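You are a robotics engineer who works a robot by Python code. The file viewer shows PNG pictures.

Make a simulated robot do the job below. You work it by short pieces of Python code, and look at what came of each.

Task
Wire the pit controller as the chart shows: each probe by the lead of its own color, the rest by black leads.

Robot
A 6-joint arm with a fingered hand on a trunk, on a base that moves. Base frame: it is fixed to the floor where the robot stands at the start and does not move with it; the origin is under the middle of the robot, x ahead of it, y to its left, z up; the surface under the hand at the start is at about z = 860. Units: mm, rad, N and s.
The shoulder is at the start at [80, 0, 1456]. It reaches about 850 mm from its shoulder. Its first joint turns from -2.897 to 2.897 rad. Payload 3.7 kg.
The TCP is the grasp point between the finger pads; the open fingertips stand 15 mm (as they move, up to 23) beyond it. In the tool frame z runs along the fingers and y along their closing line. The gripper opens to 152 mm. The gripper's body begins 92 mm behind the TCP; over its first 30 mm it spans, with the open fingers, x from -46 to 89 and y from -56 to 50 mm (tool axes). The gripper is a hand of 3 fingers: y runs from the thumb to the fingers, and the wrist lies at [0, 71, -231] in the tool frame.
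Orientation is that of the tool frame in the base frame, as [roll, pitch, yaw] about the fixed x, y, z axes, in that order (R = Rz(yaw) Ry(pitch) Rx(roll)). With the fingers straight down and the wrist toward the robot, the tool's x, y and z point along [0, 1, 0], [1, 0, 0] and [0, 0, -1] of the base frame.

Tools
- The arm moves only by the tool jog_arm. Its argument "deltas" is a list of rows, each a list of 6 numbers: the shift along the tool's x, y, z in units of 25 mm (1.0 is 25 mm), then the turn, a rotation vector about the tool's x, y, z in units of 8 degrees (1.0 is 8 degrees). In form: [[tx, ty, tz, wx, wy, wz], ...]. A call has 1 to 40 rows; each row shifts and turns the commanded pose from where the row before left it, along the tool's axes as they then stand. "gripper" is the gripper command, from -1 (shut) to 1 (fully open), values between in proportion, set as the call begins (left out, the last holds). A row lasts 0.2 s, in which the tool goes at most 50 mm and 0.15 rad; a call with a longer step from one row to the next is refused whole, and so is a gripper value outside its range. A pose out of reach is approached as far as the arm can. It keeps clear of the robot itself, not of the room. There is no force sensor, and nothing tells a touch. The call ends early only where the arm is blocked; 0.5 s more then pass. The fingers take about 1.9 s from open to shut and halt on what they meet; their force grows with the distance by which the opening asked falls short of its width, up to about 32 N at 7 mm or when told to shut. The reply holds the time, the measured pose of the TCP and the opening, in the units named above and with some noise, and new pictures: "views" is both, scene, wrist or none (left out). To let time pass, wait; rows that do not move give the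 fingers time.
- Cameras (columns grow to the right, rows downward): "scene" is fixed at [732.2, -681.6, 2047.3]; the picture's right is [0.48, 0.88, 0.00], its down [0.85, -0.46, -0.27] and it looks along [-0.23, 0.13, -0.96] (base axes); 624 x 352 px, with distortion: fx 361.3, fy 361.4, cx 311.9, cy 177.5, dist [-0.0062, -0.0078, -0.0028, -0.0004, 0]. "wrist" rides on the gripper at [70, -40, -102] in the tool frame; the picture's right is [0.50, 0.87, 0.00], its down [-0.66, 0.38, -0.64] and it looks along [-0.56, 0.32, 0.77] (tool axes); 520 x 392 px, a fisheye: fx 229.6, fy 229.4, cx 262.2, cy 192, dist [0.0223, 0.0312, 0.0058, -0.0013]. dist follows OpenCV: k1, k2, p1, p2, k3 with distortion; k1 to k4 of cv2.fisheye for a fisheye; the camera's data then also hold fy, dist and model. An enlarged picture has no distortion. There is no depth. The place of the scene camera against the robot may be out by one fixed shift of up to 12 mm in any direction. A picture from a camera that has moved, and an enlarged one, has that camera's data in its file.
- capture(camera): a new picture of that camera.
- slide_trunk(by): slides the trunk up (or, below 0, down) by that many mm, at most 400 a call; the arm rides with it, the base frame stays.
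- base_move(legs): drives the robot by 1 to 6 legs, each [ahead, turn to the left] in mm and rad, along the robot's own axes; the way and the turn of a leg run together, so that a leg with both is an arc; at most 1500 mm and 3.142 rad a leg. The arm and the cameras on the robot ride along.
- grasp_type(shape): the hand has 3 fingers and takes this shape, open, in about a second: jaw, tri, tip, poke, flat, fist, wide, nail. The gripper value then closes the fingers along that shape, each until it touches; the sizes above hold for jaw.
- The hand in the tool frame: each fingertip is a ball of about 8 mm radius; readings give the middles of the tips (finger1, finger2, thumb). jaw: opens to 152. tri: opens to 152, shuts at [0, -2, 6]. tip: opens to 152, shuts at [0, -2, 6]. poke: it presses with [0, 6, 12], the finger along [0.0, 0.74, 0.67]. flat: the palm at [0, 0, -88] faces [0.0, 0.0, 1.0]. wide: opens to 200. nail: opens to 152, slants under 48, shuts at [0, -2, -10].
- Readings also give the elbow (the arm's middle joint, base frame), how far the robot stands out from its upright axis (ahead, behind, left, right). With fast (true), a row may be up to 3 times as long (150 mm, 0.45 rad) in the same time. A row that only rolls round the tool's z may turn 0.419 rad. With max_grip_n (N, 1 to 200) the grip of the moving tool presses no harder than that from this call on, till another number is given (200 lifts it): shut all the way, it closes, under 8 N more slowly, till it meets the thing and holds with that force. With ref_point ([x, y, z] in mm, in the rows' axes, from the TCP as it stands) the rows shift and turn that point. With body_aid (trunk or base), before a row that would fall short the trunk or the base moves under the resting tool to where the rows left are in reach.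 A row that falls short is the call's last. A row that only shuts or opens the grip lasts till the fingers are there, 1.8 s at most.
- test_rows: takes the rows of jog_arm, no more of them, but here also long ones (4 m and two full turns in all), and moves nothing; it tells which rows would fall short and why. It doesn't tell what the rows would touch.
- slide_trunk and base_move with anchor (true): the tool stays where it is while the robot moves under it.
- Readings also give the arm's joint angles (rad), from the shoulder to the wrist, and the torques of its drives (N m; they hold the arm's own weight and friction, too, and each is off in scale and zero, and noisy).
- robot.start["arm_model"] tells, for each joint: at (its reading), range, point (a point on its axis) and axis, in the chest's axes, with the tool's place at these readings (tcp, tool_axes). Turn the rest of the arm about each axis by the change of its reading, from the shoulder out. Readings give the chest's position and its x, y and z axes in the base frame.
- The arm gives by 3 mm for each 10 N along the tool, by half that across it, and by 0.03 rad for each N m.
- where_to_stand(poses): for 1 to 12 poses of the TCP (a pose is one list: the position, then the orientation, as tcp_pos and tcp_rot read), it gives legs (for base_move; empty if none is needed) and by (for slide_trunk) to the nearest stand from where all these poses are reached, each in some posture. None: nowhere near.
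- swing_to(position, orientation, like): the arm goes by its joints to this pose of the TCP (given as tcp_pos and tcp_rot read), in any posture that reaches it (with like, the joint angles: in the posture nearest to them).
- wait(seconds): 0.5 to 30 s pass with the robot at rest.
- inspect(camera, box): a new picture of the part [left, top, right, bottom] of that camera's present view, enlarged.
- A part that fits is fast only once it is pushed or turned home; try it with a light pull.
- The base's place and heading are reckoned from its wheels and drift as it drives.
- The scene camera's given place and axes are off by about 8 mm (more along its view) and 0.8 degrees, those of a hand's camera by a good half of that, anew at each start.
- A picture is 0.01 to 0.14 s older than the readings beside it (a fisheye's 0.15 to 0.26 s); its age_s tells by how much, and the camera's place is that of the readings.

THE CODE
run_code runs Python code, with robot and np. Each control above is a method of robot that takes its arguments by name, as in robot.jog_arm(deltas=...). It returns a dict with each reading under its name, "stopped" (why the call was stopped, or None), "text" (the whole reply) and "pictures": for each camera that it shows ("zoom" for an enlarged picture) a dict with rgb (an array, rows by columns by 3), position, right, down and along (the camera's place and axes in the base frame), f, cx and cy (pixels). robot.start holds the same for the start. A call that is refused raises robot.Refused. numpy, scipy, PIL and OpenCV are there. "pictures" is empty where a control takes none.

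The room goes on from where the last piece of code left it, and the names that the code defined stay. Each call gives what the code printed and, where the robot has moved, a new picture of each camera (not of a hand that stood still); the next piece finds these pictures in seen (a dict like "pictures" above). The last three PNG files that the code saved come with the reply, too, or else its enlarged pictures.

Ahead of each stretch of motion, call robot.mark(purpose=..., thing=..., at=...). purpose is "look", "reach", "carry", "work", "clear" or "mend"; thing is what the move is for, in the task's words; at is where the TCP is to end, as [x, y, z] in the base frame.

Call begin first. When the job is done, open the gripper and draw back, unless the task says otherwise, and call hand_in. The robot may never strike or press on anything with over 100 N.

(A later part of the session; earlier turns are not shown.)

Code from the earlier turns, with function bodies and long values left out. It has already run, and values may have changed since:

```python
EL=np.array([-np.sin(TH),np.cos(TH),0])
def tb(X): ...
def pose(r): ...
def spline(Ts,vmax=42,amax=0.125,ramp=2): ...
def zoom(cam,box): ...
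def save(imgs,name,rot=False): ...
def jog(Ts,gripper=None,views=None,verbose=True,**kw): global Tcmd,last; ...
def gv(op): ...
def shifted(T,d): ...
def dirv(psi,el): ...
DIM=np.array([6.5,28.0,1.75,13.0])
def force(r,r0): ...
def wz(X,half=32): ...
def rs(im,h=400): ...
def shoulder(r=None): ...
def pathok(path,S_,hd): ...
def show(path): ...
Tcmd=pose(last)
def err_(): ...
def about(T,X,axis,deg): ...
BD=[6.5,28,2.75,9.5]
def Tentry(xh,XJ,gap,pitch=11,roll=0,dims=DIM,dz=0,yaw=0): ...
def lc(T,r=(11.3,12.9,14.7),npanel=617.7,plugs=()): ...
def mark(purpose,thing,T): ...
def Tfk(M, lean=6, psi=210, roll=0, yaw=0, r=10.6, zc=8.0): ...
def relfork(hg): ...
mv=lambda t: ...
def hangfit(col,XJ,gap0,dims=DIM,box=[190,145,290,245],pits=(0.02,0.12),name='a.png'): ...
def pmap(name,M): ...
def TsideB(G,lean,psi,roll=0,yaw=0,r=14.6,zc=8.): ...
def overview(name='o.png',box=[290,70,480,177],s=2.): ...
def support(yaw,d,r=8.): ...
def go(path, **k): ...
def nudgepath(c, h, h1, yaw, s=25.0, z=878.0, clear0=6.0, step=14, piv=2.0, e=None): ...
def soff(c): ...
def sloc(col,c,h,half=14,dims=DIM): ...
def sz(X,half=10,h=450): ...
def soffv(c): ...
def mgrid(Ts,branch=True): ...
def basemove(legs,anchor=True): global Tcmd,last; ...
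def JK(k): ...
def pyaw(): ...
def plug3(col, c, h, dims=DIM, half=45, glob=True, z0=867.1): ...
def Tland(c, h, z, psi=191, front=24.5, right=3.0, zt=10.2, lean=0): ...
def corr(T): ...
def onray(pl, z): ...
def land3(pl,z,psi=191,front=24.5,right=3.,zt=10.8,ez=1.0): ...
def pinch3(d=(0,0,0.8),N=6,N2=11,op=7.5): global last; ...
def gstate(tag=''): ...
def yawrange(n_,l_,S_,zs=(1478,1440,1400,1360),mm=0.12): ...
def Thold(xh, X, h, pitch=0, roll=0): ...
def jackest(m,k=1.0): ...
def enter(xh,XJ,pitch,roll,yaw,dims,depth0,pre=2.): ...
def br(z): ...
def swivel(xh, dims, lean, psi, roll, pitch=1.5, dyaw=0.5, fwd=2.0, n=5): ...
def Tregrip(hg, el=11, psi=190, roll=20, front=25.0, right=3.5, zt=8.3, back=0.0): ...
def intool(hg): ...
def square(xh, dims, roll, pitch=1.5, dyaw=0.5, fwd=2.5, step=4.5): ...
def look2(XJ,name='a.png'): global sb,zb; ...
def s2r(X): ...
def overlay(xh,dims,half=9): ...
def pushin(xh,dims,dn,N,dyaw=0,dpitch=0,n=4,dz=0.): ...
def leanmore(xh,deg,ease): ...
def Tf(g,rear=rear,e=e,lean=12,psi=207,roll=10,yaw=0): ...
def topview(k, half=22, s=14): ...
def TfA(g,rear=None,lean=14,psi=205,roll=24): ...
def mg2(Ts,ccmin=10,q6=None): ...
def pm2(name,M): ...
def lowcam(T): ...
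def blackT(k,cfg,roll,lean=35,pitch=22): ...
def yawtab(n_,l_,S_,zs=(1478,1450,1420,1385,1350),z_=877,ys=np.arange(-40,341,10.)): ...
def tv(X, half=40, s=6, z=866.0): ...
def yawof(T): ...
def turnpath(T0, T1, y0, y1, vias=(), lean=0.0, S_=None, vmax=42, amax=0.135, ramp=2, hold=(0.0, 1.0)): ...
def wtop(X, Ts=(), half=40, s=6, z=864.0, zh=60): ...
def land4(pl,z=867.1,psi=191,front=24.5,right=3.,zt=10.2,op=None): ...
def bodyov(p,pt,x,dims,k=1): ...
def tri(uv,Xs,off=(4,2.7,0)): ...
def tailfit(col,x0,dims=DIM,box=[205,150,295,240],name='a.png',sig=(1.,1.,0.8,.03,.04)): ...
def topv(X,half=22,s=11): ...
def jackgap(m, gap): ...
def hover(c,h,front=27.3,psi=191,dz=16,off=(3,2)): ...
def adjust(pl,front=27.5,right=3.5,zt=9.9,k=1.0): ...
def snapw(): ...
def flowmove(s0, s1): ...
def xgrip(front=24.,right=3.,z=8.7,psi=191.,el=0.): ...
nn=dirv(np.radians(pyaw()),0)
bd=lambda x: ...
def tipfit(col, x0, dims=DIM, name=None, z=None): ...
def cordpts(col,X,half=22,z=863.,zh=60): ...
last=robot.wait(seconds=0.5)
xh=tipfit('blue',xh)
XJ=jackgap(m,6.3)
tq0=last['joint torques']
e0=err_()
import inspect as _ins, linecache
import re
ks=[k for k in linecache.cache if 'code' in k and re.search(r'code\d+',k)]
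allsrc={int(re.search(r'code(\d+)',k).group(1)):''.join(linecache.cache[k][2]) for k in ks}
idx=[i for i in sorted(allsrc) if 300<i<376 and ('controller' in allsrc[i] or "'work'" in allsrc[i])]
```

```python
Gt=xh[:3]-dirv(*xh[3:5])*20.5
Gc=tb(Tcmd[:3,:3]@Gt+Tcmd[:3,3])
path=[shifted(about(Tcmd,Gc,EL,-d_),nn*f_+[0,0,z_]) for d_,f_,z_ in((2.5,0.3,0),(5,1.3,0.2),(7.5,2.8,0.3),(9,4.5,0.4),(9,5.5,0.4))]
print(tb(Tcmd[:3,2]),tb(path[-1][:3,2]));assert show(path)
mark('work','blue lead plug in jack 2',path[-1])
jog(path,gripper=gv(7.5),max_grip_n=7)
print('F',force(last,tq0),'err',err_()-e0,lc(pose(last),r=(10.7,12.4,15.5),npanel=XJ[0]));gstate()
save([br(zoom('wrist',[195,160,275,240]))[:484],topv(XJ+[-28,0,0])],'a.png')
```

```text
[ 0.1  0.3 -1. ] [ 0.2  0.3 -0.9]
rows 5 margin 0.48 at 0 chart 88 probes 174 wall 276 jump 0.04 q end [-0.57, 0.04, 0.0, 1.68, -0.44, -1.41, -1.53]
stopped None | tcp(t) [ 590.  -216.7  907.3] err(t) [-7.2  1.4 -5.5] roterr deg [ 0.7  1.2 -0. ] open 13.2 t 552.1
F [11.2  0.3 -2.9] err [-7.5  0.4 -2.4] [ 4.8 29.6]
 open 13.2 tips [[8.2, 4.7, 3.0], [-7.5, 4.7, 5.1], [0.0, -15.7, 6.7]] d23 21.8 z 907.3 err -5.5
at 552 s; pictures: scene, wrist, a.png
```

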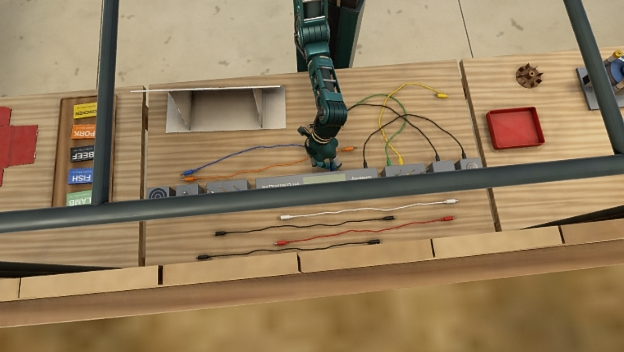

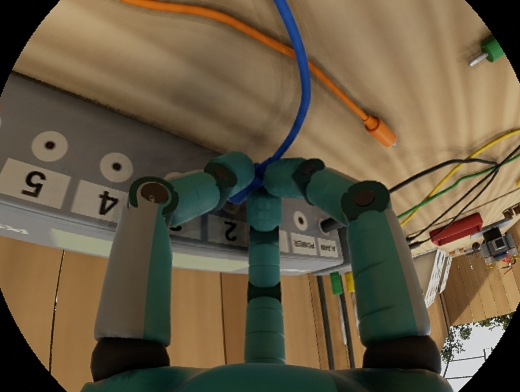

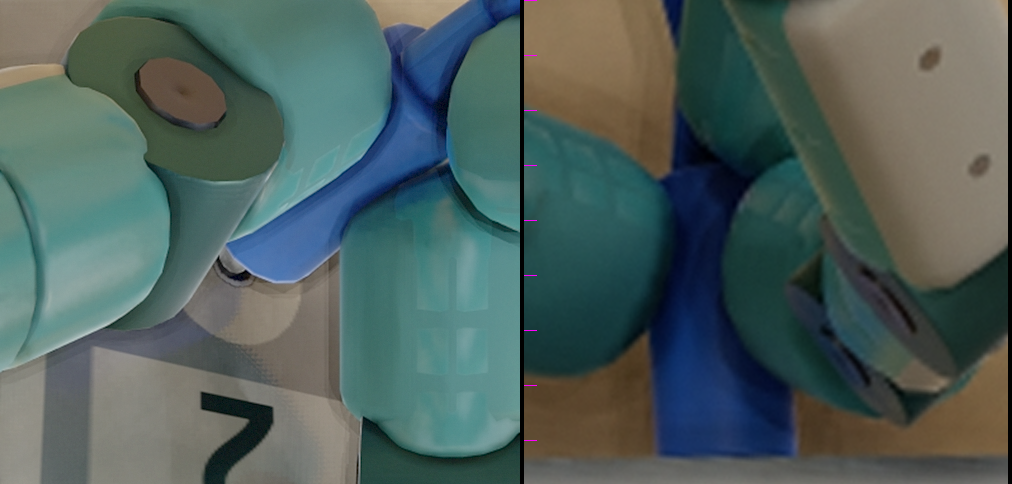

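```python
T0=Tcmd.copy();p0=tb(pose(last)[:3,3])
path=[shifted(T0,nn*f_+[0,0,z_]) for f_,z_ in((2,0.5),(4.5,1.0),(6.5,1.2),(6.5,1.2))]
jog(path,gripper=gv(7.5),max_grip_n=10)
print('F',force(last,tq0),'err',err_()-e0,'moved',tb(pose(last)[:3,3])-p0,lc(pose(last),r=(10.7,12.4,15.5),npanel=XJ[0]));gstate()
save([br(zoom('wrist',[195,160,275,240]))[:484],topv(XJ+[-28,0,0])],'a.png')
```

```text
stopped None | tcp(t) [ 591.2 -217.2  907.9] err(t) [-12.5   0.7  -6.1] roterr deg [0.7 1.7 0.1] open 12.7 t 553.0
F [18.8 -1.4 -3.2] err [-12.8  -0.2  -3. ] moved [ 1.2 -0.5  0.6] [ 3.5 30.2]
 open 12.7 tips [[7.7, 3.6, 4.0], [-7.5, 4.7, 5.1], [0.0, -15.7, 6.7]] d23 21.8 z 907.9 err -6.1
at 553 s; pictures: scene, wrist, a.png
```

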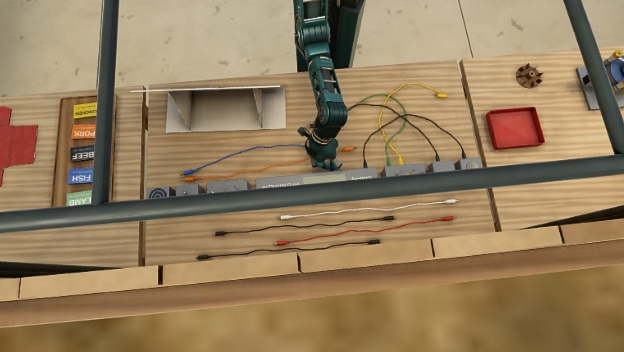

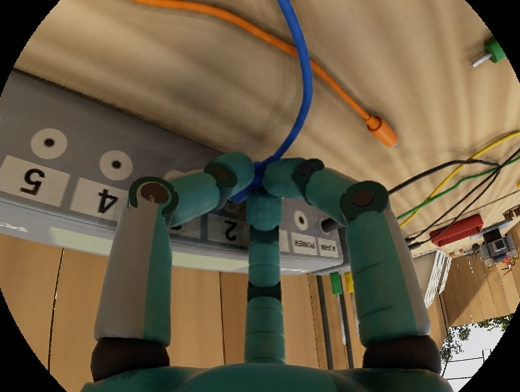

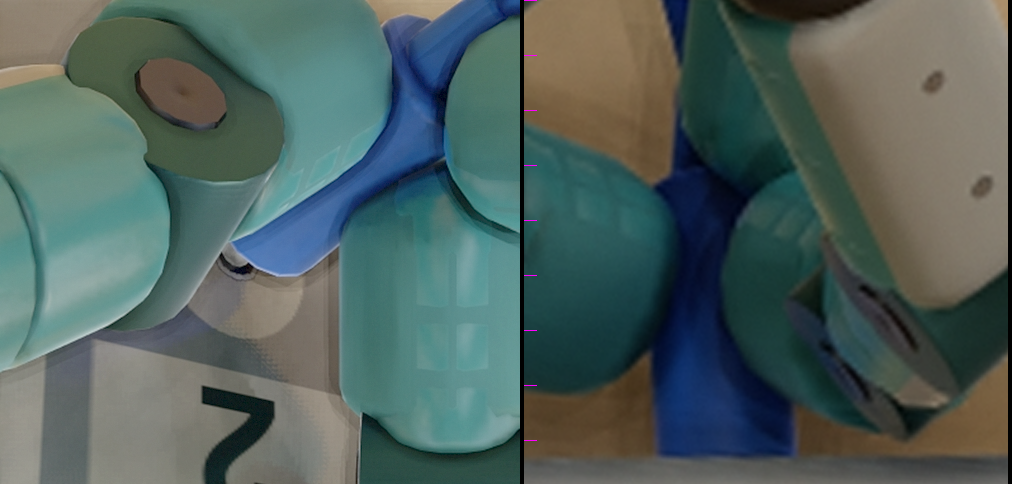

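```python
x2=xh.copy();x2[4]=np.radians(10);x2[2]+=2.5
x2=tailfit('blue',x2,DIM,name='a.png',sig=(1.5,1.5,1.0,.03,.06))
T=pose(last);a=tb(T[:3,:3]@dirv(*x2[3:5]));F_=tb(T[:3,:3]@x2[:3]+T[:3,3])
print('yaw %.1f pitch %.1f'%(np.degrees(np.arctan2(a[1],a[0])),np.degrees(np.arcsin(a[2]))),'front',F_,'XJ',XJ,'axis at panel',F_+a*(XJ[0]-F_[0])/a[0])
save([br(zoom('wrist',[218,190,246,218])),sz(XJ+[-20,0,0],7,520)],'b.png')
```

```text
front 26.0 right 7.0 z 13.1 psi 190.4 el 8.6 (7, 0.1) tip [-37. -14.  15.]
yaw 2.3 pitch 4.7 front [ 619.8 -220.   899.5] XJ [ 624.8 -218.6  902.1] axis at panel [ 624.8 -219.8  899.9]
at 553 s; pictures: a.png, b.png
```

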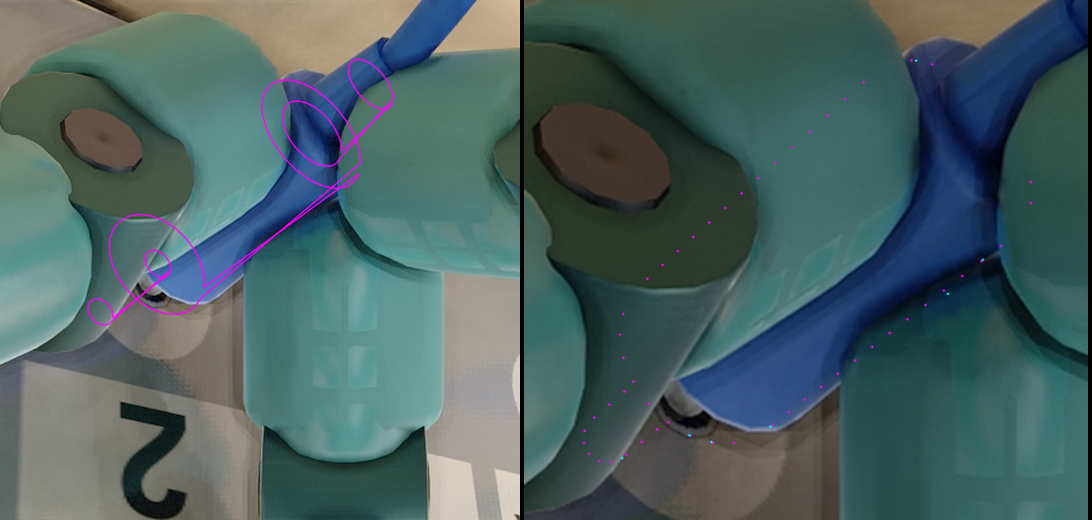

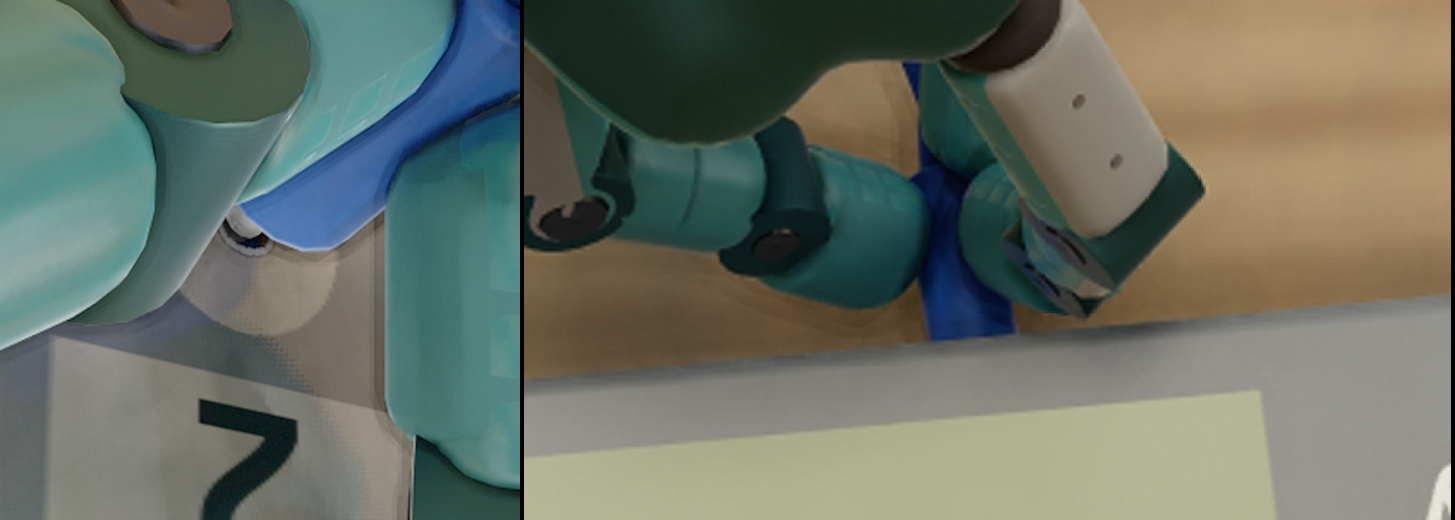

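```python
T0=Tcmd.copy();p0=tb(pose(last)[:3,3]);Gc=tb(Tcmd[:3,:3]@Gt+Tcmd[:3,3])
path=[shifted(about(T0,Gc,EL,-d_),nn*f_+[0,y_,z_]) for d_,f_,y_,z_ in((1,0,0.2,1.2),(2,0,0.4,2.4),(2.5,0,0.5,3.4),(2.5,0,0.5,3.4))]
jog(path,gripper=gv(7.5),max_grip_n=10)
print('F',force(last,tq0),'err',err_()-e0,'moved',tb(pose(last)[:3,3])-p0,lc(pose(last),r=(10.7,12.4,15.5),npanel=XJ[0]));gstate()
save([br(zoom('wrist',[195,160,275,240]))[:484],topv(XJ+[-28,0,0])],'a.png')
```

```text
stopped None | tcp(t) [ 592.9 -217.4  911.2] err(t) [-10.4  -0.   -5.8] roterr deg [1.  1.5 0.2] open 12.6 t 553.9
F [17.2 -1.2 -1.5] err [-10.7  -1.   -2.7] moved [ 1.7 -0.2  3.3] [ 4.5 33.7]
 open 12.6 tips [[8.1, 5.5, 3.6], [-7.4, 4.0, 5.1], [0.0, -15.7, 6.7]] d23 21.1 z 911.2 err -5.8
at 554 s; pictures: scene, wrist, a.png
```

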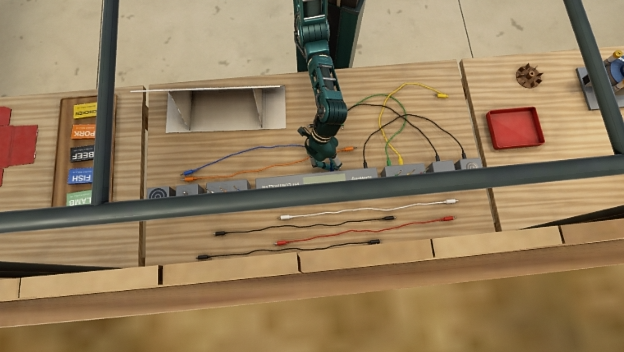

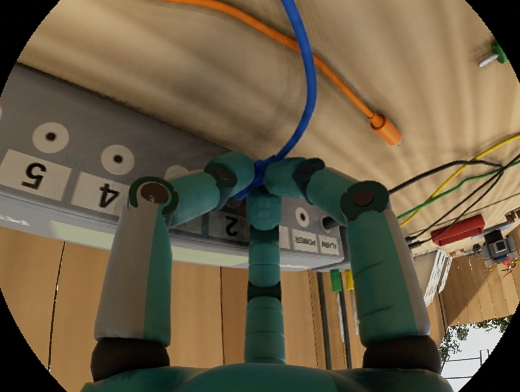

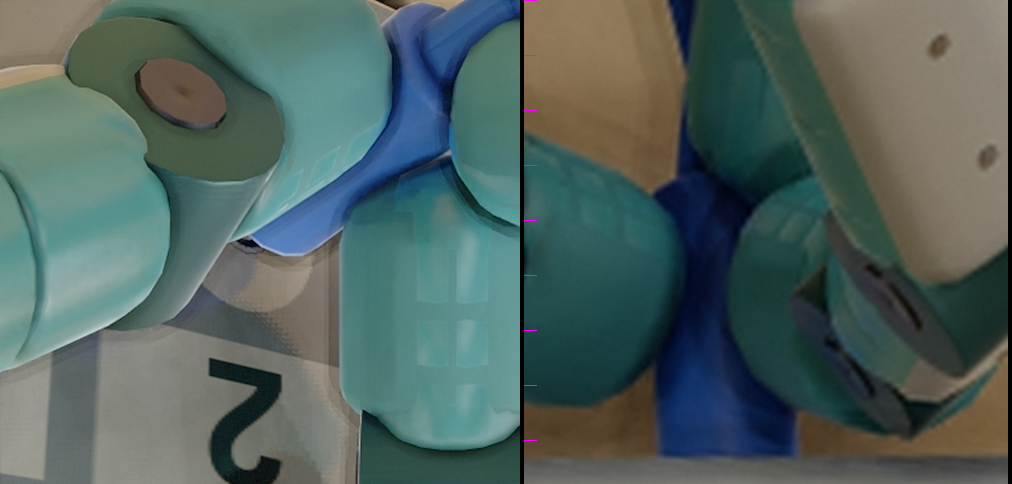

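```python
Te=shifted(pose(last),-e0);Te[:3,:3]=Tcmd[:3,:3]
rear=XJ-nn*33.2+[0,0,-0.6];eF=e0.copy()
def TF(g,d=(0,0,0),lean=14,psi=207,roll=10): return shifted(Tfk(rear-nn*(7+g)+[0,0,0.3],lean,psi,roll,pyaw(),r=12.3),np.array(d)-eF)
mark('work','blue lead plug in jack 2',TF(-5))
jog([shifted(Te,nn*6+[0,0,0.5]),shifted(Te,nn*2+[0,0,-0.3]),shifted(Te,nn*0.8+[0,0,-0.6])],gripper=gv(7.5),verbose=False)
print('F',force(last,tq0),'err',err_()-e0)
path=[Tcmd.copy(),shifted(Te,(0,0,0))]+spline([shifted(Te,(0,0,0)),shifted(Te,(-6,0,0.3)),TF(8)],vmax=6,amax=0.09,ramp=1);assert show(path)
print([lc(shifted(T_,e0),r=(19.5,19.5,19.5),npanel=XJ[0])[0] for T_ in path])
jog(path,gripper=gv(24))
hg=hangfit('blue',XJ,5.2,DIM,pits=(0.02,0.1),box=[190,145,290,245]);relfork(hg)
save([topv(XJ+[-28,0,0])],'b.png')
```

```text
F [ 3.3 -1.  -2. ] err [-0.9 -0.9 -1. ]
rows 8 margin 0.63 at 2 chart 90 probes 177 wall 285 jump 0.04 q end [-0.67, -0.08, -0.0, 1.77, -0.59, -1.3, -1.66]
[np.float64(0.3999999999999999), np.float64(1.3999999999999995), np.float64(3.8999999999999995), np.float64(9.2), np.float64(14.900000000000002), np.float64(20.5), np.float64(26.2), np.float64(28.8)]
stopped None | tcp(t) [ 567.6 -221.2  907. ] err(t) [-0.9  0.6 -4. ] roterr deg [ 0.8  0.3 -0.3] open 24.5 t 557.6
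hole [ 624.5 -218.2  901.1] gap 7.1 yaw 2.4 pitch 2.3 rear [ 589.5 -219.7  899.7] (18, 0.08)
pair vs rear face: axial -10.4 left -0.3 up 2.4 pair [ 579.1 -220.4  901.6]
at 558 s; pictures: scene, wrist, a.png, b.png
```

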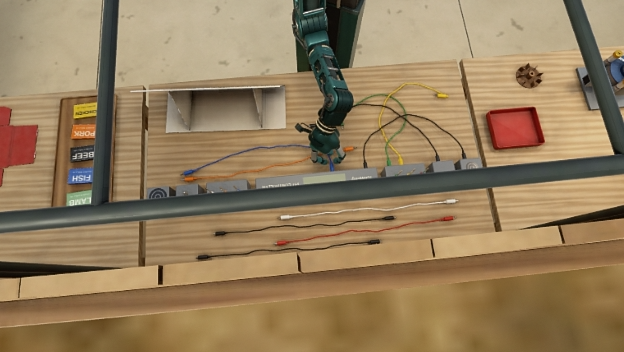

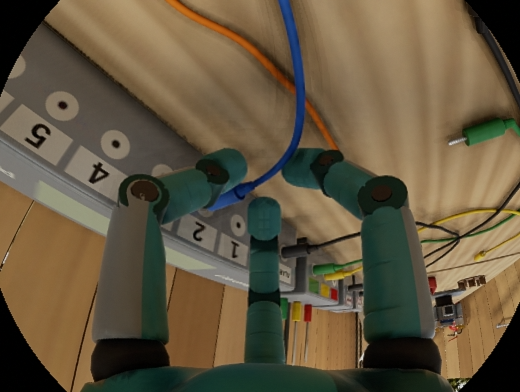

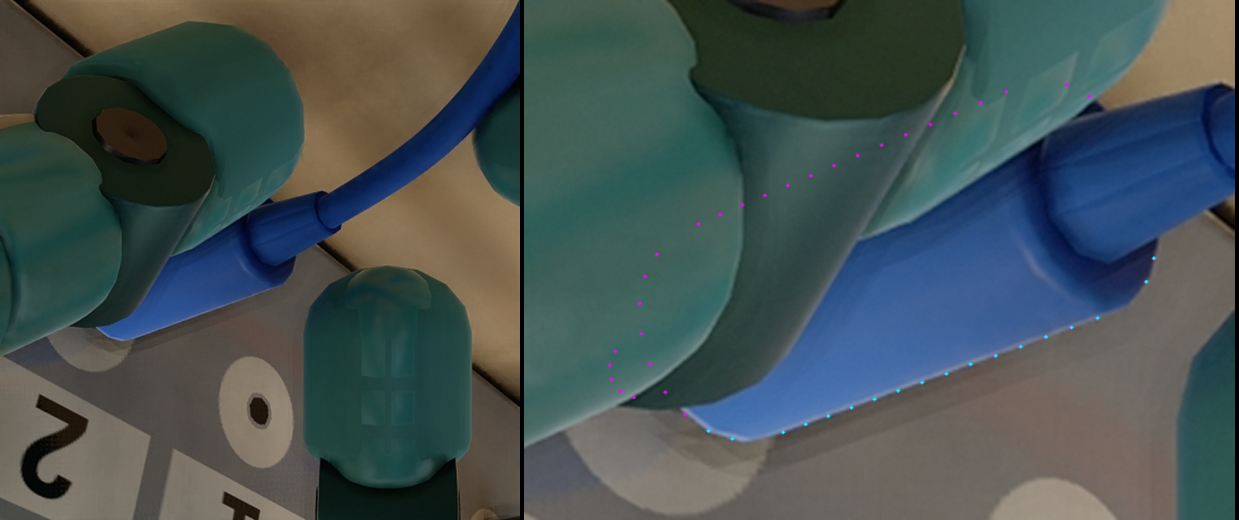

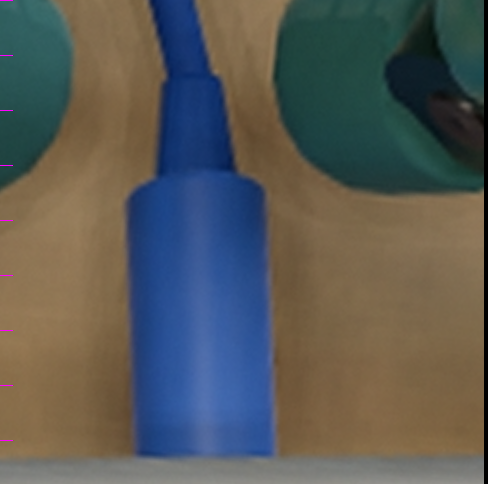

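```python
eF=err_();d=np.array([0,1.6,-0.6])
jog([TF(7,d),TF(6,d)],gripper=gv(9),max_grip_n=20,verbose=False)
tq0=last['joint torques'];e0=err_();relfork(hg)
d2=d+[0,0,1.2]
jog([TF(2,d),TF(-2,d),TF(-7,d+[0,0,0.6]),TF(-12,d2),TF(-17,d2),TF(-17,d2)],gripper=gv(9),verbose=False)
print('F',force(last,tq0),'err',err_()-e0);relfork(hg);gstate()
save([topv(XJ+[-28,0,0])],'a.png')
```

```text
pair vs rear face: axial -9.9 left 1.3 up 2.0 pair [ 579.5 -218.8  901.3]
F [25.1 -0.9 -5.4] err [-14.1  -0.9  -1.4]
pair vs rear face: axial -2.2 left 0.7 up 1.1 pair [ 587.2 -219.   900.7]
 open 8.0 tips [[12.1, 6.8, 7.3], [-6.8, 3.2, 4.1], [-0.1, -10.3, 5.1]] d23 15.1 z 907.2 err -5.4
at 560 s; pictures: scene, wrist, a.png
```

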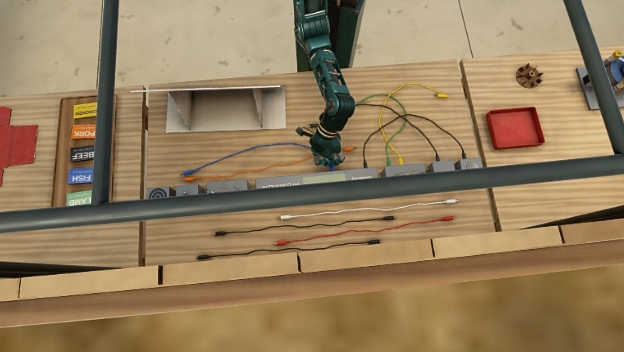

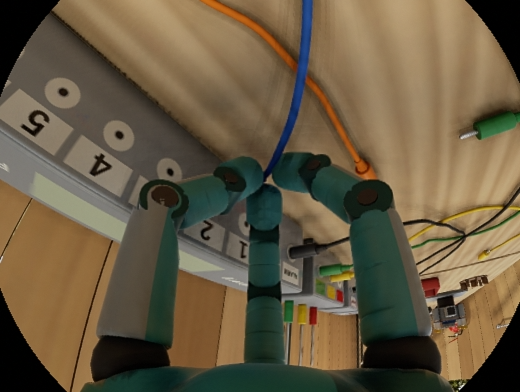

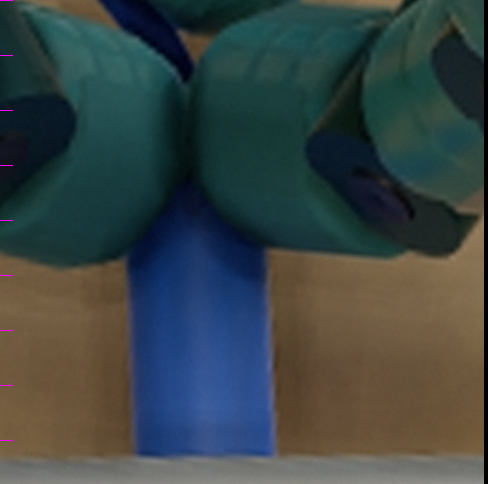

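```python
jog([TF(-10,d2),TF(-4,d+[0,0,0.5]),TF(-1,d)],gripper=gv(9),verbose=False)
jog([TF(1,d),TF(3,d)],gripper=gv(22),verbose=False)
print('F',force(last,tq0),'err',err_()-e0);relfork(hg)
save([topv(XJ+[-28,0,0]),rs(br(wz(XJ+[-8,0,0],22)),484)],'a.png')
```

```text
F [-1.2  0.1  0.6] err [-0.9 -0.2  0.2]
pair vs rear face: axial -5.2 left 0.8 up 2.6 pair [ 584.2 -219.1  902.1]
at 562 s; pictures: scene, wrist, a.png
```

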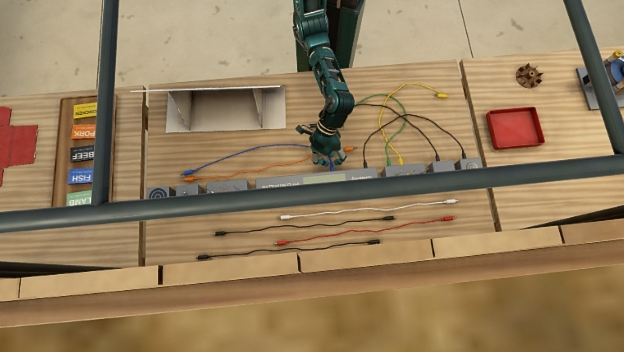

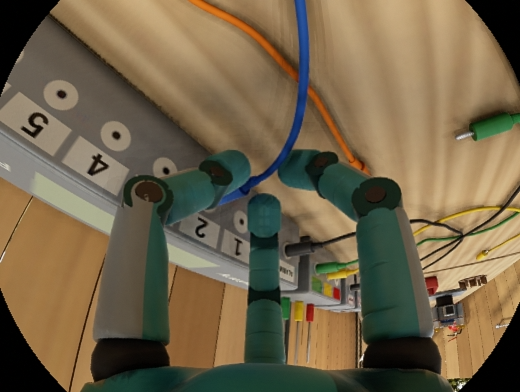

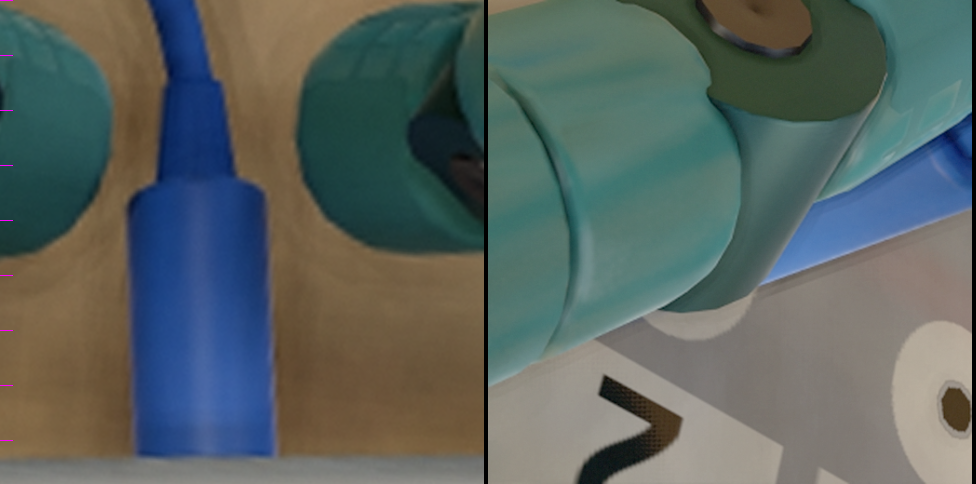

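```python
def tipmid():
    f=np.array(last['fingertips']);T=pose(last);return tb(T[:3,:3]@((f[1]+f[2])/2)+T[:3,3])
d=np.array([0,2.4,-3.4])
jog([TF(4.5,d),TF(4.5,d)],gripper=gv(9),max_grip_n=20,verbose=False)
tq0=last['joint torques'];e0=err_();print(tipmid(),hg['rear'])
jog([TF(1,d),TF(-3,d),TF(-7,d+[0,0,0.4]),TF(-11,d+[0,0,1.0]),TF(-11,d+[0,0,1.0])],gripper=gv(9),verbose=False)
print('F',force(last,tq0),'err',err_()-e0,tipmid());gstate();i1=topv(XJ+[-28,0,0])
save([i1],'a.png')
```

```text
[ 579.5 -219.3  902.1] [ 589.5 -219.7  899.7]
F [18.6  0.7 -3. ] err [-12.3  -1.8  -2.6] [ 582.6 -220.6  900.4]
 open 10.3 tips [[5.6, 4.5, 3.3], [-7.4, 3.9, 2.6], [-0.3, -10.4, 5.5]] d23 16.2 z 903.4 err -6.2
at 564 s; pictures: scene, wrist, a.png
```

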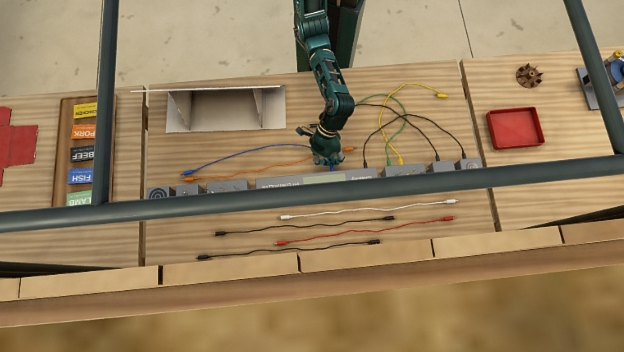

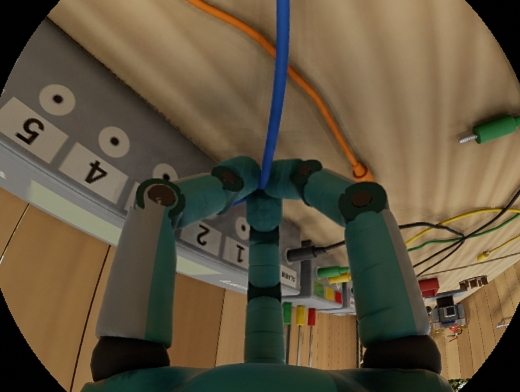

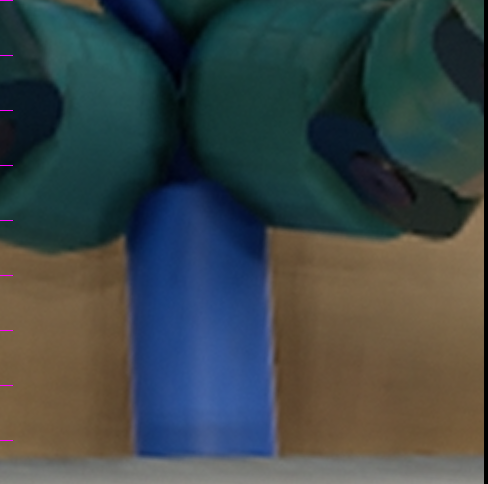

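```python
for g,dd in((-13.5,[0,0.6,2.6]),(-17,[0,1.0,3.8])):
    jog([TF(g,d+dd)]*2,gripper=gv(9),verbose=False)
    print('F',force(last,tq0),'err',err_()-e0,tipmid(),last['fingertips']);i1,i2=(topv(XJ+[-28,0,0]),i1)
save([i2,i1],'a.png')
```

```text
F [15.1  0.3 -4.2] err [-9.5 -1.3 -2. ] [ 587.9 -219.5  902.6] [[7.2, 5.2, 4.5], [-7.4, 3.9, 2.6], [-0.3, -10.4, 5.5]]
F [18.   0.2 -4.7] err [-11.2  -1.3  -2.4] [ 589.8 -219.   903.4] [[9.2, 5.0, 3.9], [-7.4, 3.9, 2.6], [-0.3, -10.4, 5.5]]
at 566 s; pictures: scene, wrist, a.png
```

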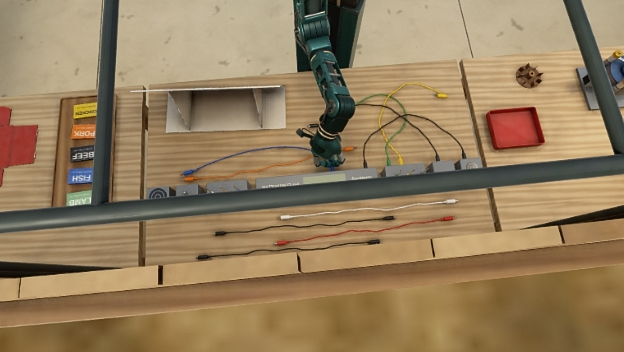

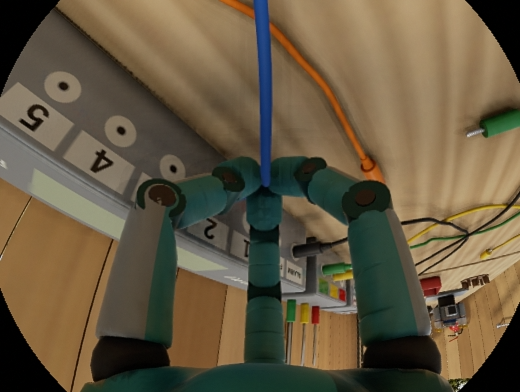

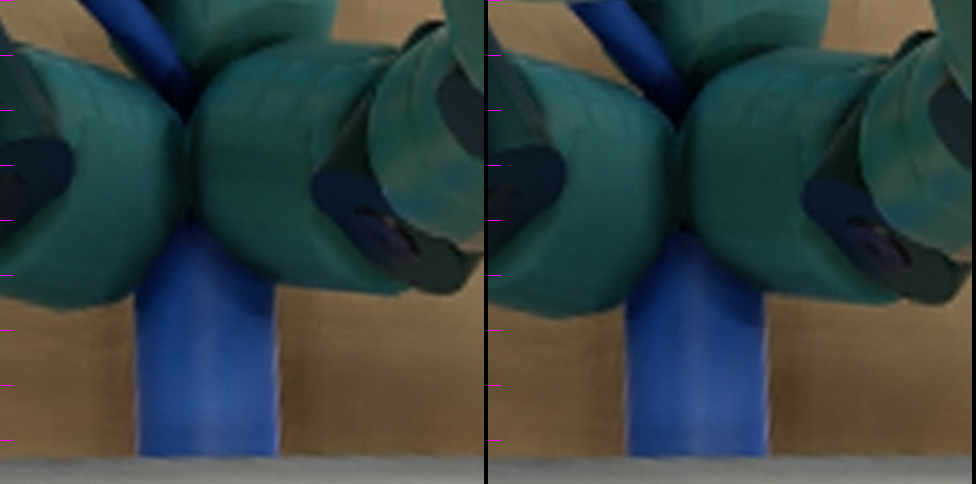

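```python
Tb=shifted(TF(14,d),(0,0,22))
mark('clear','blue lead plug in jack 2',Tb)
jog([TF(-11,d+[0,0.6,2.6]),TF(-5.5,d+[0,0.4,1.5]),TF(-3,d+[0,0.3,1])],gripper=gv(9),verbose=False)
path=[TF(-1.5,d+[0,0,1]),TF(1,d+[0,0,1]),TF(5,d+[0,0,2.5]),TF(10,d+[0,0,10]),Tb];assert show(path)
jog(path,gripper=gv(29))
save([topv(XJ+[-28,0,0]),rs(br(wz(XJ+[-8,0,0],22)),484)],'a.png')
x_=xgrip(26.7,5,10.8,190,3);X_=np.array([624.,-144,902.])
for ro in(0,8,18,25,32,40,50,60):
    o=[lc(Tentry(x_,X_,0,pit,ro,BD,yaw=0),r=(10.7,12.4,15.5),npanel=624.,plugs=(X_[1]+37,X_[1]-37,X_[1]-74)) for pit in(2,4,10)]
    S_,hd=shoulder();print(ro,[float(v[0].round(1)) for v in o],o[1][1:],pathok([Tentry(x_,X_,0,4,ro,BD,yaw=0)],S_,hd)[:2])
```

```text
rows 5 margin 0.64 at 4 chart 105 probes 176 wall 297 jump 0.06 q end [-0.68, -0.09, -0.0, 1.86, -0.59, -1.37, -1.68]
stopped None | tcp(t) [ 563.8 -219.   926.8] err(t) [ 0.1  0.3 -3.8] roterr deg [ 1.   0.4 -0.3] open 29.6 t 568.1
0 [-0.8, 0.2, 3.4] [33.4  9.2 10.4 37.9] (array([0.3]), array([127.9]))
8 [0.8, 1.7, 4.7] [33.5 10.7  6.5 30.8] (array([0.3]), array([117.9]))
18 [2.1, 3.0, 5.8] [31.8 12.1  1.5 20.6] (array([0.4]), array([109.2]))
25 [2.8, 3.6, 6.2] [30.6 13.2 -2.1 12.7] (array([0.4]), array([105.2]))
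32 [3.2, 4.0, 6.5] [29.4 14.4 -5.8  4.8] (array([0.5]), array([95.5]))
40 [3.2, 4.0, 6.6] [28.2 16.  -9.2 -3.6] (array([0.6]), array([78.]))
50 [2.6, 3.5, 6.3] [ 26.8  18.2 -10.2  -9.5] (array([0.6]), array([56.1]))
60 [1.6, 2.5, 5.5] [17.  20.5 -6.5 -7.7] (array([0.7]), array([36.1]))
at 568 s; pictures: scene, wrist, a.png
```

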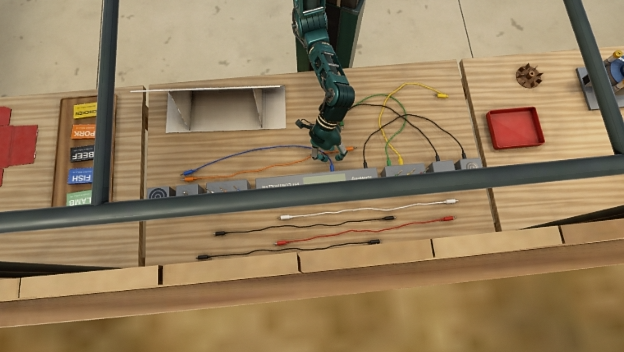

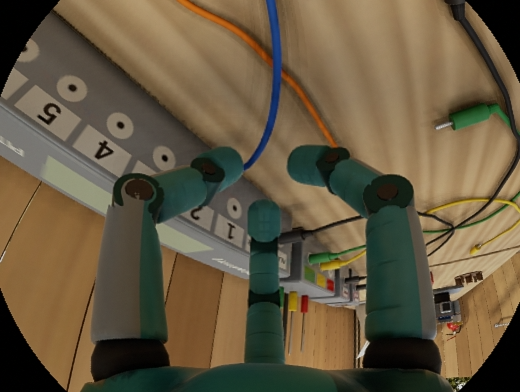

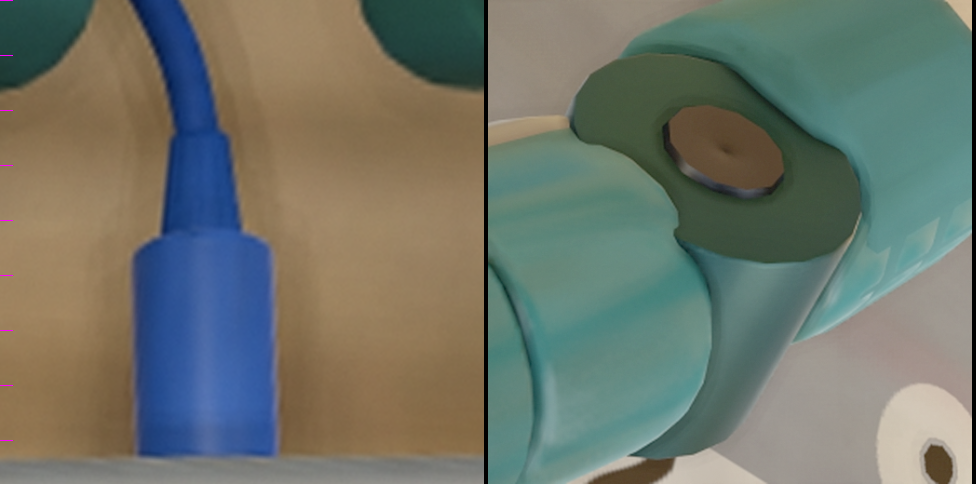

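```python
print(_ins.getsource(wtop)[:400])
save([tv((430,-200),130,2.2),wtop((450,-190),[],110,2.6,z=866,zh=190)],'a.png')
S_,hd=shoulder();print(S_,hd)
for P_ in((435,-252),(410,-171)):
    print(P_);yawtab(P_[0],P_[1],S_)
    yawtab(P_[0],P_[1],(150,-160),zs=(1478,))
    yawtab(P_[0],P_[1],(125,-130),zs=(1478,))
```

```text
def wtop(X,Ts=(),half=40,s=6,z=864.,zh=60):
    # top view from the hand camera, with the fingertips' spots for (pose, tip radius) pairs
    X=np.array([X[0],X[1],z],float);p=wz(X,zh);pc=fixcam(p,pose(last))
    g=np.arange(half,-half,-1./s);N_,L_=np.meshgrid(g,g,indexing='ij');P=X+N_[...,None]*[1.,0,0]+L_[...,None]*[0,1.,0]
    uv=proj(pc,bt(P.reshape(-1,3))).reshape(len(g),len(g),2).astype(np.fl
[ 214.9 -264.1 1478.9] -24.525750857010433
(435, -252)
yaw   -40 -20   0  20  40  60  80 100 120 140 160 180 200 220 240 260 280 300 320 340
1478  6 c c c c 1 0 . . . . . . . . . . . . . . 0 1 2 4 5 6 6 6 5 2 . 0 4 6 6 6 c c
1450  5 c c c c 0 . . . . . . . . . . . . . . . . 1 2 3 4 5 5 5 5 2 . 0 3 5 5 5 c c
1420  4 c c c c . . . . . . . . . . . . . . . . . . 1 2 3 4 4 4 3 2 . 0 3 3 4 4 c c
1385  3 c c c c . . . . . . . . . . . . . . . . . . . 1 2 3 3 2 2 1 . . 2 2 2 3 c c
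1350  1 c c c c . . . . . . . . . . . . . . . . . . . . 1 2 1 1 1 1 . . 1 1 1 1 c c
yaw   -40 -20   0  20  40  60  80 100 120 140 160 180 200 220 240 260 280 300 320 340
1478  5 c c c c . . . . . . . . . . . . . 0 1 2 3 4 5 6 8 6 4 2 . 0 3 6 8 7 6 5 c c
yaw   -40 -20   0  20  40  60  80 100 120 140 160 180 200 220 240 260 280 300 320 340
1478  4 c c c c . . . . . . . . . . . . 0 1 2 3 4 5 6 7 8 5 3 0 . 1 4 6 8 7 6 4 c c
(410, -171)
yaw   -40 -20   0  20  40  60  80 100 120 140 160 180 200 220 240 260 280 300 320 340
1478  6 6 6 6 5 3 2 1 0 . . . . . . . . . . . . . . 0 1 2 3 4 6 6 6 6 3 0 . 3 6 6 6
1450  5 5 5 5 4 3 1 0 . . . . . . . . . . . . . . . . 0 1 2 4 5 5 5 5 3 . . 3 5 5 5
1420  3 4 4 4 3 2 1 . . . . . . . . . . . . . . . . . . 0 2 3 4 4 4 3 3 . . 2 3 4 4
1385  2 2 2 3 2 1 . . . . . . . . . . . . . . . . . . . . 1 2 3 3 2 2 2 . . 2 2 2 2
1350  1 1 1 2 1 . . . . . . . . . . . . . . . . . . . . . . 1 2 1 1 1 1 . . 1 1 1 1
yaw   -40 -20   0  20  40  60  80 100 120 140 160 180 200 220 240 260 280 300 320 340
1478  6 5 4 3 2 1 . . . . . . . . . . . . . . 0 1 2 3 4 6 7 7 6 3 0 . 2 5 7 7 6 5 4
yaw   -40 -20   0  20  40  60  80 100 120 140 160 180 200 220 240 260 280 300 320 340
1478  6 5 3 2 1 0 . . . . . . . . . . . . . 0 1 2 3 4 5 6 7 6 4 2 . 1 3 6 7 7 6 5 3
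at 568 s; pictures: a.png
```

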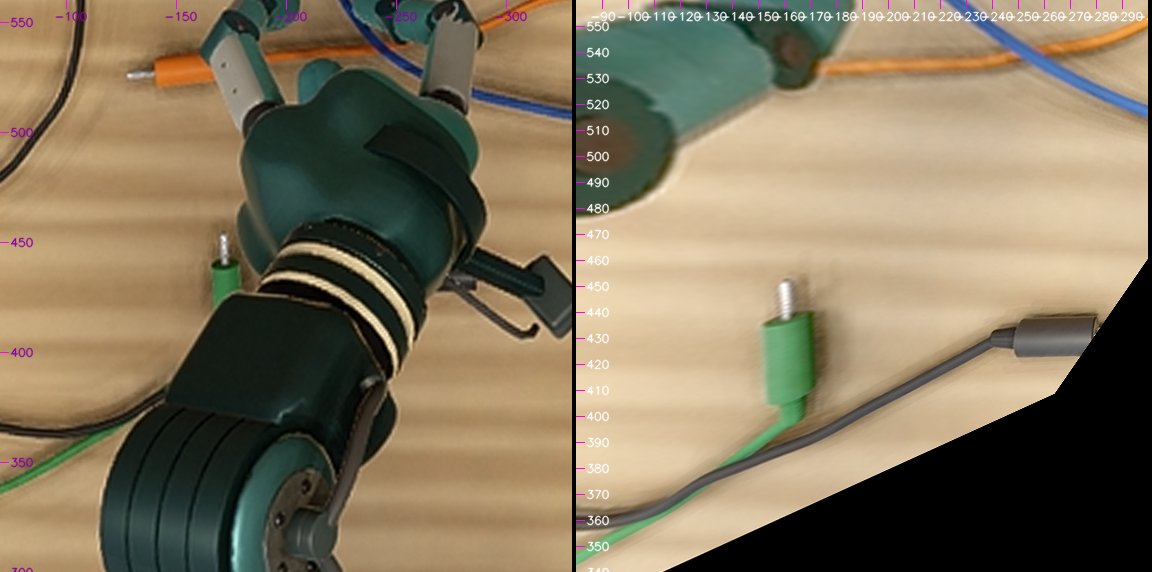

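```python
def mrg(T,S_,hd=0):
    m,cc,cp,cw,q,j=pathok([T],np.array(S_,float),hd);return m[0] if (cc[0]>10 and cp[0]>0 and cw[0]>5) else -abs(m[0])-1
x_=xgrip(26.7,5,10.8,190,3)
tests={'b1R':Tland((435,-272),-90,867.1,191,26,3,8),'gA':Tland((425,-171),0,867.1,191,26,3,8),'gB':Tland((425,-171),0,867.1,109,26,-3,8),
'P30':Tentry(x_,JK('P')+[2,3,0],0,4,28,BD),'P30l':Tentry(x_,JK('P')+[2,3,0],-4,13,28,BD),'j1':Tentry(x_,JK('j1')+[2,3,0],0,4,10,DIM),'j1B':Tentry(xgrip(26.7,-5,10.8,110,3),JK('j1')+[2,3,0],0,4,-10,DIM),
'yel':Tland((347,196),-95,867.1,191,26,3,8),'j5':Tentry(x_,JK('j5')+[2,3,0],0,4,15,DIM),'or':Tland((530,-168),85,867.1,191,26,3,8)}
print('      ',' '.join('%5s'%k for k in tests))
for S2 in [(215,-264),(170,-243),(124,-222),(79,-202),(33,-181),(-12,-160),(124,-300),(80,-300),(30,-300),(80,-100),(30,-100)]:
    for zz in(1478,1420):
        print(S2,zz,' '.join('%5.2f'%mrg(T,(*S2,zz),-24) for T in tests.values()))
```

```text
b1R    gA    gB   P30  P30l    j1   j1B   yel    j5    or
(215, -264) 1478 -0.27  0.08 -0.28  0.47  0.59  0.36 -0.17 -9.00  0.58  0.12
(215, -264) 1420 -0.49 -0.09 -0.50  0.26  0.38  0.18 -0.39 -9.00  0.38  0.08
(170, -243) 1478 -0.24  0.18 -0.26  0.53  0.65  0.44 -0.04 -9.00  0.64 -0.03
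(170, -243) 1420 -0.45  0.01 -0.48  0.32  0.44  0.26 -0.29 -9.00  0.44 -0.04
(124, -222) 1478 -0.17  0.28 -0.22  0.62  0.72  0.55 -9.00 -9.00  0.74 -0.14
(124, -222) 1420 -0.39  0.11 -0.44  0.40  0.51  0.36 -0.13 -9.00  0.53 -0.14
(79, -202) 1478 -0.06  0.37 -0.14  0.51  0.67  0.52 -9.00 -9.00  0.39 -0.05
(79, -202) 1420 -0.30  0.20 -0.37  0.51  0.60  0.47 -9.00 -9.00  0.65 -0.07
(33, -181) 1478 -0.06  0.46 -0.01 -9.00  0.27 -9.00 -9.00 -9.00 -9.00  0.04
(33, -181) 1420 -0.16  0.29 -0.27  0.42  0.63  0.45 -9.00 -9.00  0.19  0.00
(-12, -160) 1478 -9.00  0.57 -9.00 -9.00 -9.00 -9.00 -9.00 -9.00 -9.00  0.16
(-12, -160) 1420 -9.00  0.38 -0.11 -9.00  0.13 -9.00 -9.00 -9.00 -9.00  0.08
(124, -300) 1478 -0.19  0.17 -0.19  0.60  0.69  0.50 -9.00 -9.00  0.64  0.15
(124, -300) 1420 -0.42 -0.00 -0.42  0.38  0.48  0.30 -0.03 -9.00  0.44  0.11
(80, -300) 1478 -0.09  0.25 -0.10  0.40  0.57  0.32 -9.00 -9.00  0.53  0.12
(80, -300) 1420 -0.34  0.07 -0.35  0.50  0.57  0.42 -9.00 -9.00  0.53  0.08
(30, -300) 1478 -9.00  0.35  0.10 -9.00 -9.00 -9.00 -9.00 -9.00 -9.00  0.10
(30, -300) 1420 -0.19  0.16 -0.22  0.24  0.49  0.11 -9.00 -9.00  0.39  0.05
(80, -100) 1478  0.08  0.55 -0.08  0.45  0.63  0.53 -9.00  0.18 -9.00  0.31
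(80, -100) 1420 -0.18  0.38 -0.30  0.57  0.66  0.57 -9.00 -0.10  0.41  0.24
(30, -100) 1478 -9.00  0.59  0.06 -9.00  0.11 -9.00 -9.00 -9.00 -9.00  0.32
(30, -100) 1420 -0.02  0.42 -0.21  0.30  0.56  0.40 -9.00  0.03 -9.00  0.23
at 568 s; pictures: none, as the robot has not moved
```

```python
del tests['gB'],tests['j1B']
tests['j6']=Tentry(x_,JK('j6')+[2,3,0],0,4,8,DIM);tests['j5']=Tentry(x_,JK('j5')+[2,3,0],0,4,10,DIM)
print('      ',' '.join('%5s'%k for k in tests))
for S2 in [(80,-100),(80,-70),(100,-70),(100,-40),(120,-40),(80,-40),(120,0),(140,0),(100,0)]:
    for zz in(1478,1450):
        print(S2,zz,' '.join('%5.2f'%mrg(T,(*S2,zz),-24) for T in tests.values()))
from scipy.optimize import least_squares,minimize
def drive(legs,S_=None,hd=None):
    if S_ is None: S_,hd=shoulder()
    h=np.radians(hd);c=np.array(S_[:2])-80*np.array([np.cos(h),np.sin(h)]);out=[]
    for a,b in legs:
        for i in range(12):
            h+=np.radians(b)/24;c=c+a/12*np.array([np.cos(h),np.sin(h)]);h+=np.radians(b)/24
            out.append([*c,np.degrees(h),*(c+80*np.array([np.cos(h),np.sin(h)])),c[0]-88*np.cos(h)+118*abs(np.sin(h))])
    return np.array(out)
def planbase(tg,hrange,x0):
    def f(x):
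        o=drive([(x[0],x[1]),(x[2],x[3])]);return np.r_[o[-1,3:5]-tg,np.maximum(o[:,5]-190,0)*2,max(o[-1,2]-hrange[1],hrange[0]-o[-1,2],0)*3,x[[0,2]]*0.004,x[[1,3]]*0.012]
    x=least_squares(f,x0).x;o=drive([(x[0],x[1]),(x[2],x[3])]);print(x.round(1),o[-1].round(1),'col max',o[:,5].max().round(1));return [(x[0],x[1]),(x[2],x[3])]
legs=planbase(np.array([95,-55]),(-45,0),np.array([-125,-55,-125,40.]))
```

```text
b1R    gA   P30  P30l    j1   yel    j5    or    j6
(80, -100) 1478  0.08  0.55  0.45  0.63  0.53  0.18 -0.11  0.31 -9.00
(80, -100) 1450 -0.06  0.47  0.61  0.76  0.67  0.03  0.30  0.27  0.07
(80, -70) 1478  0.15  0.61  0.38  0.58  0.49  0.07 -9.00  0.41 -9.00
(80, -70) 1450 -0.00  0.53  0.56  0.72  0.65 -0.05  0.09  0.36 -9.00
(100, -70) 1478  0.08  0.61  0.56  0.71  0.65  0.04  0.10  0.41 -9.00
(100, -70) 1450 -0.05  0.52  0.66  0.76  0.67 -0.08  0.37  0.37  0.15
(100, -40) 1478  0.15  0.67  0.49  0.65  0.60 -0.03 -9.00  0.51 -9.00
(100, -40) 1450  0.01  0.59  0.64  0.79  0.72 -0.14  0.17  0.46 -9.00
(120, -40) 1478  0.09  0.67  0.63  0.77  0.73 -0.04  0.16  0.52 -9.00
(120, -40) 1450 -0.03  0.59  0.65  0.75  0.68 -0.15  0.40  0.47  0.17
(80, -40) 1478  0.08  0.67  0.29  0.51  0.44 -0.00 -9.00  0.50 -9.00
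(80, -40) 1450  0.07  0.59  0.48  0.67  0.60 -0.12 -9.00  0.45 -9.00
(120, 0) 1478  0.20  0.75  0.52  0.68  0.66 -0.11 -9.00  0.64 -9.00
(120, 0) 1450  0.06  0.67  0.67  0.79  0.74 -0.22  0.07  0.58 -9.00
(140, 0) 1478  0.15  0.76  0.66  0.79  0.78 -0.12  0.04  0.65 -9.00
(140, 0) 1450  0.03  0.68  0.65  0.75  0.71 -0.22  0.34  0.60 -0.01
(100, 0) 1478  0.04  0.75  0.35  0.55  0.51 -0.10 -9.00  0.63 -9.00
(100, 0) 1450  0.12  0.66  0.53  0.70  0.66 -0.21 -9.00  0.57 -9.00
[-180.7  -73.4  -83.7   64.2] [ 28.5 -10.5 -33.8  95.  -55.   20.9] col max 190.0
at 568 s; pictures: none, as the robot has not moved
```

```python
legs=planbase(np.array([90,-74]),(-45,0),np.array([-150,-65,-100,55.]))
o=drive(legs);print(np.round([mrg(pose(last),(*r_[3:5],1478),r_[2]) for r_ in o],2))
c=np.array([435.,-272.]);h=-90.
Th=hover(c,h,front=26,off=(0,0),dz=20)
mark('reach','black POWER lead, right plug',shifted(Th,(0,0,-20)))
basemove(legs)
print(err_(),shoulder())
save([tv((430,-240),60,5.0)],'a.png')
c,h,im=sloc('black',(435,-272),-90,dims=BD);print(c,h);save([im],'b.png')
```

```text
[-149.1  -67.8 -101.2   50.7] [ 30.2 -20.9 -41.6  90.  -74.   42.8] col max 190.0
[0.7 0.7 0.7 0.7 0.7 0.7 0.8 0.8 0.8 0.8 0.9 0.9 0.9 0.9 0.9 0.9 0.9 0.9 0.9 0.9 0.9 0.9 0.8 0.8]
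stopped None shoulder (array([  91.8,  -76.9, 1478.9]), np.float64(-41.806034081854996)) tool moved [-0.5 -1.5 -1.6] rot [0.1 0.1 0.3] 585.6
[-0.4 -1.3 -5.4] (array([  91.8,  -76.9, 1478.9]), np.float64(-41.806034081854996))
black scene centre [ 438.3 -281.9] heading -77.6 (14, 1.0) (region [ 437.9 -282. ] -77.6 )
[ 438.3 -281.9] -76.02461002636413
at 586 s; pictures: scene, wrist, a.png, b.png
```

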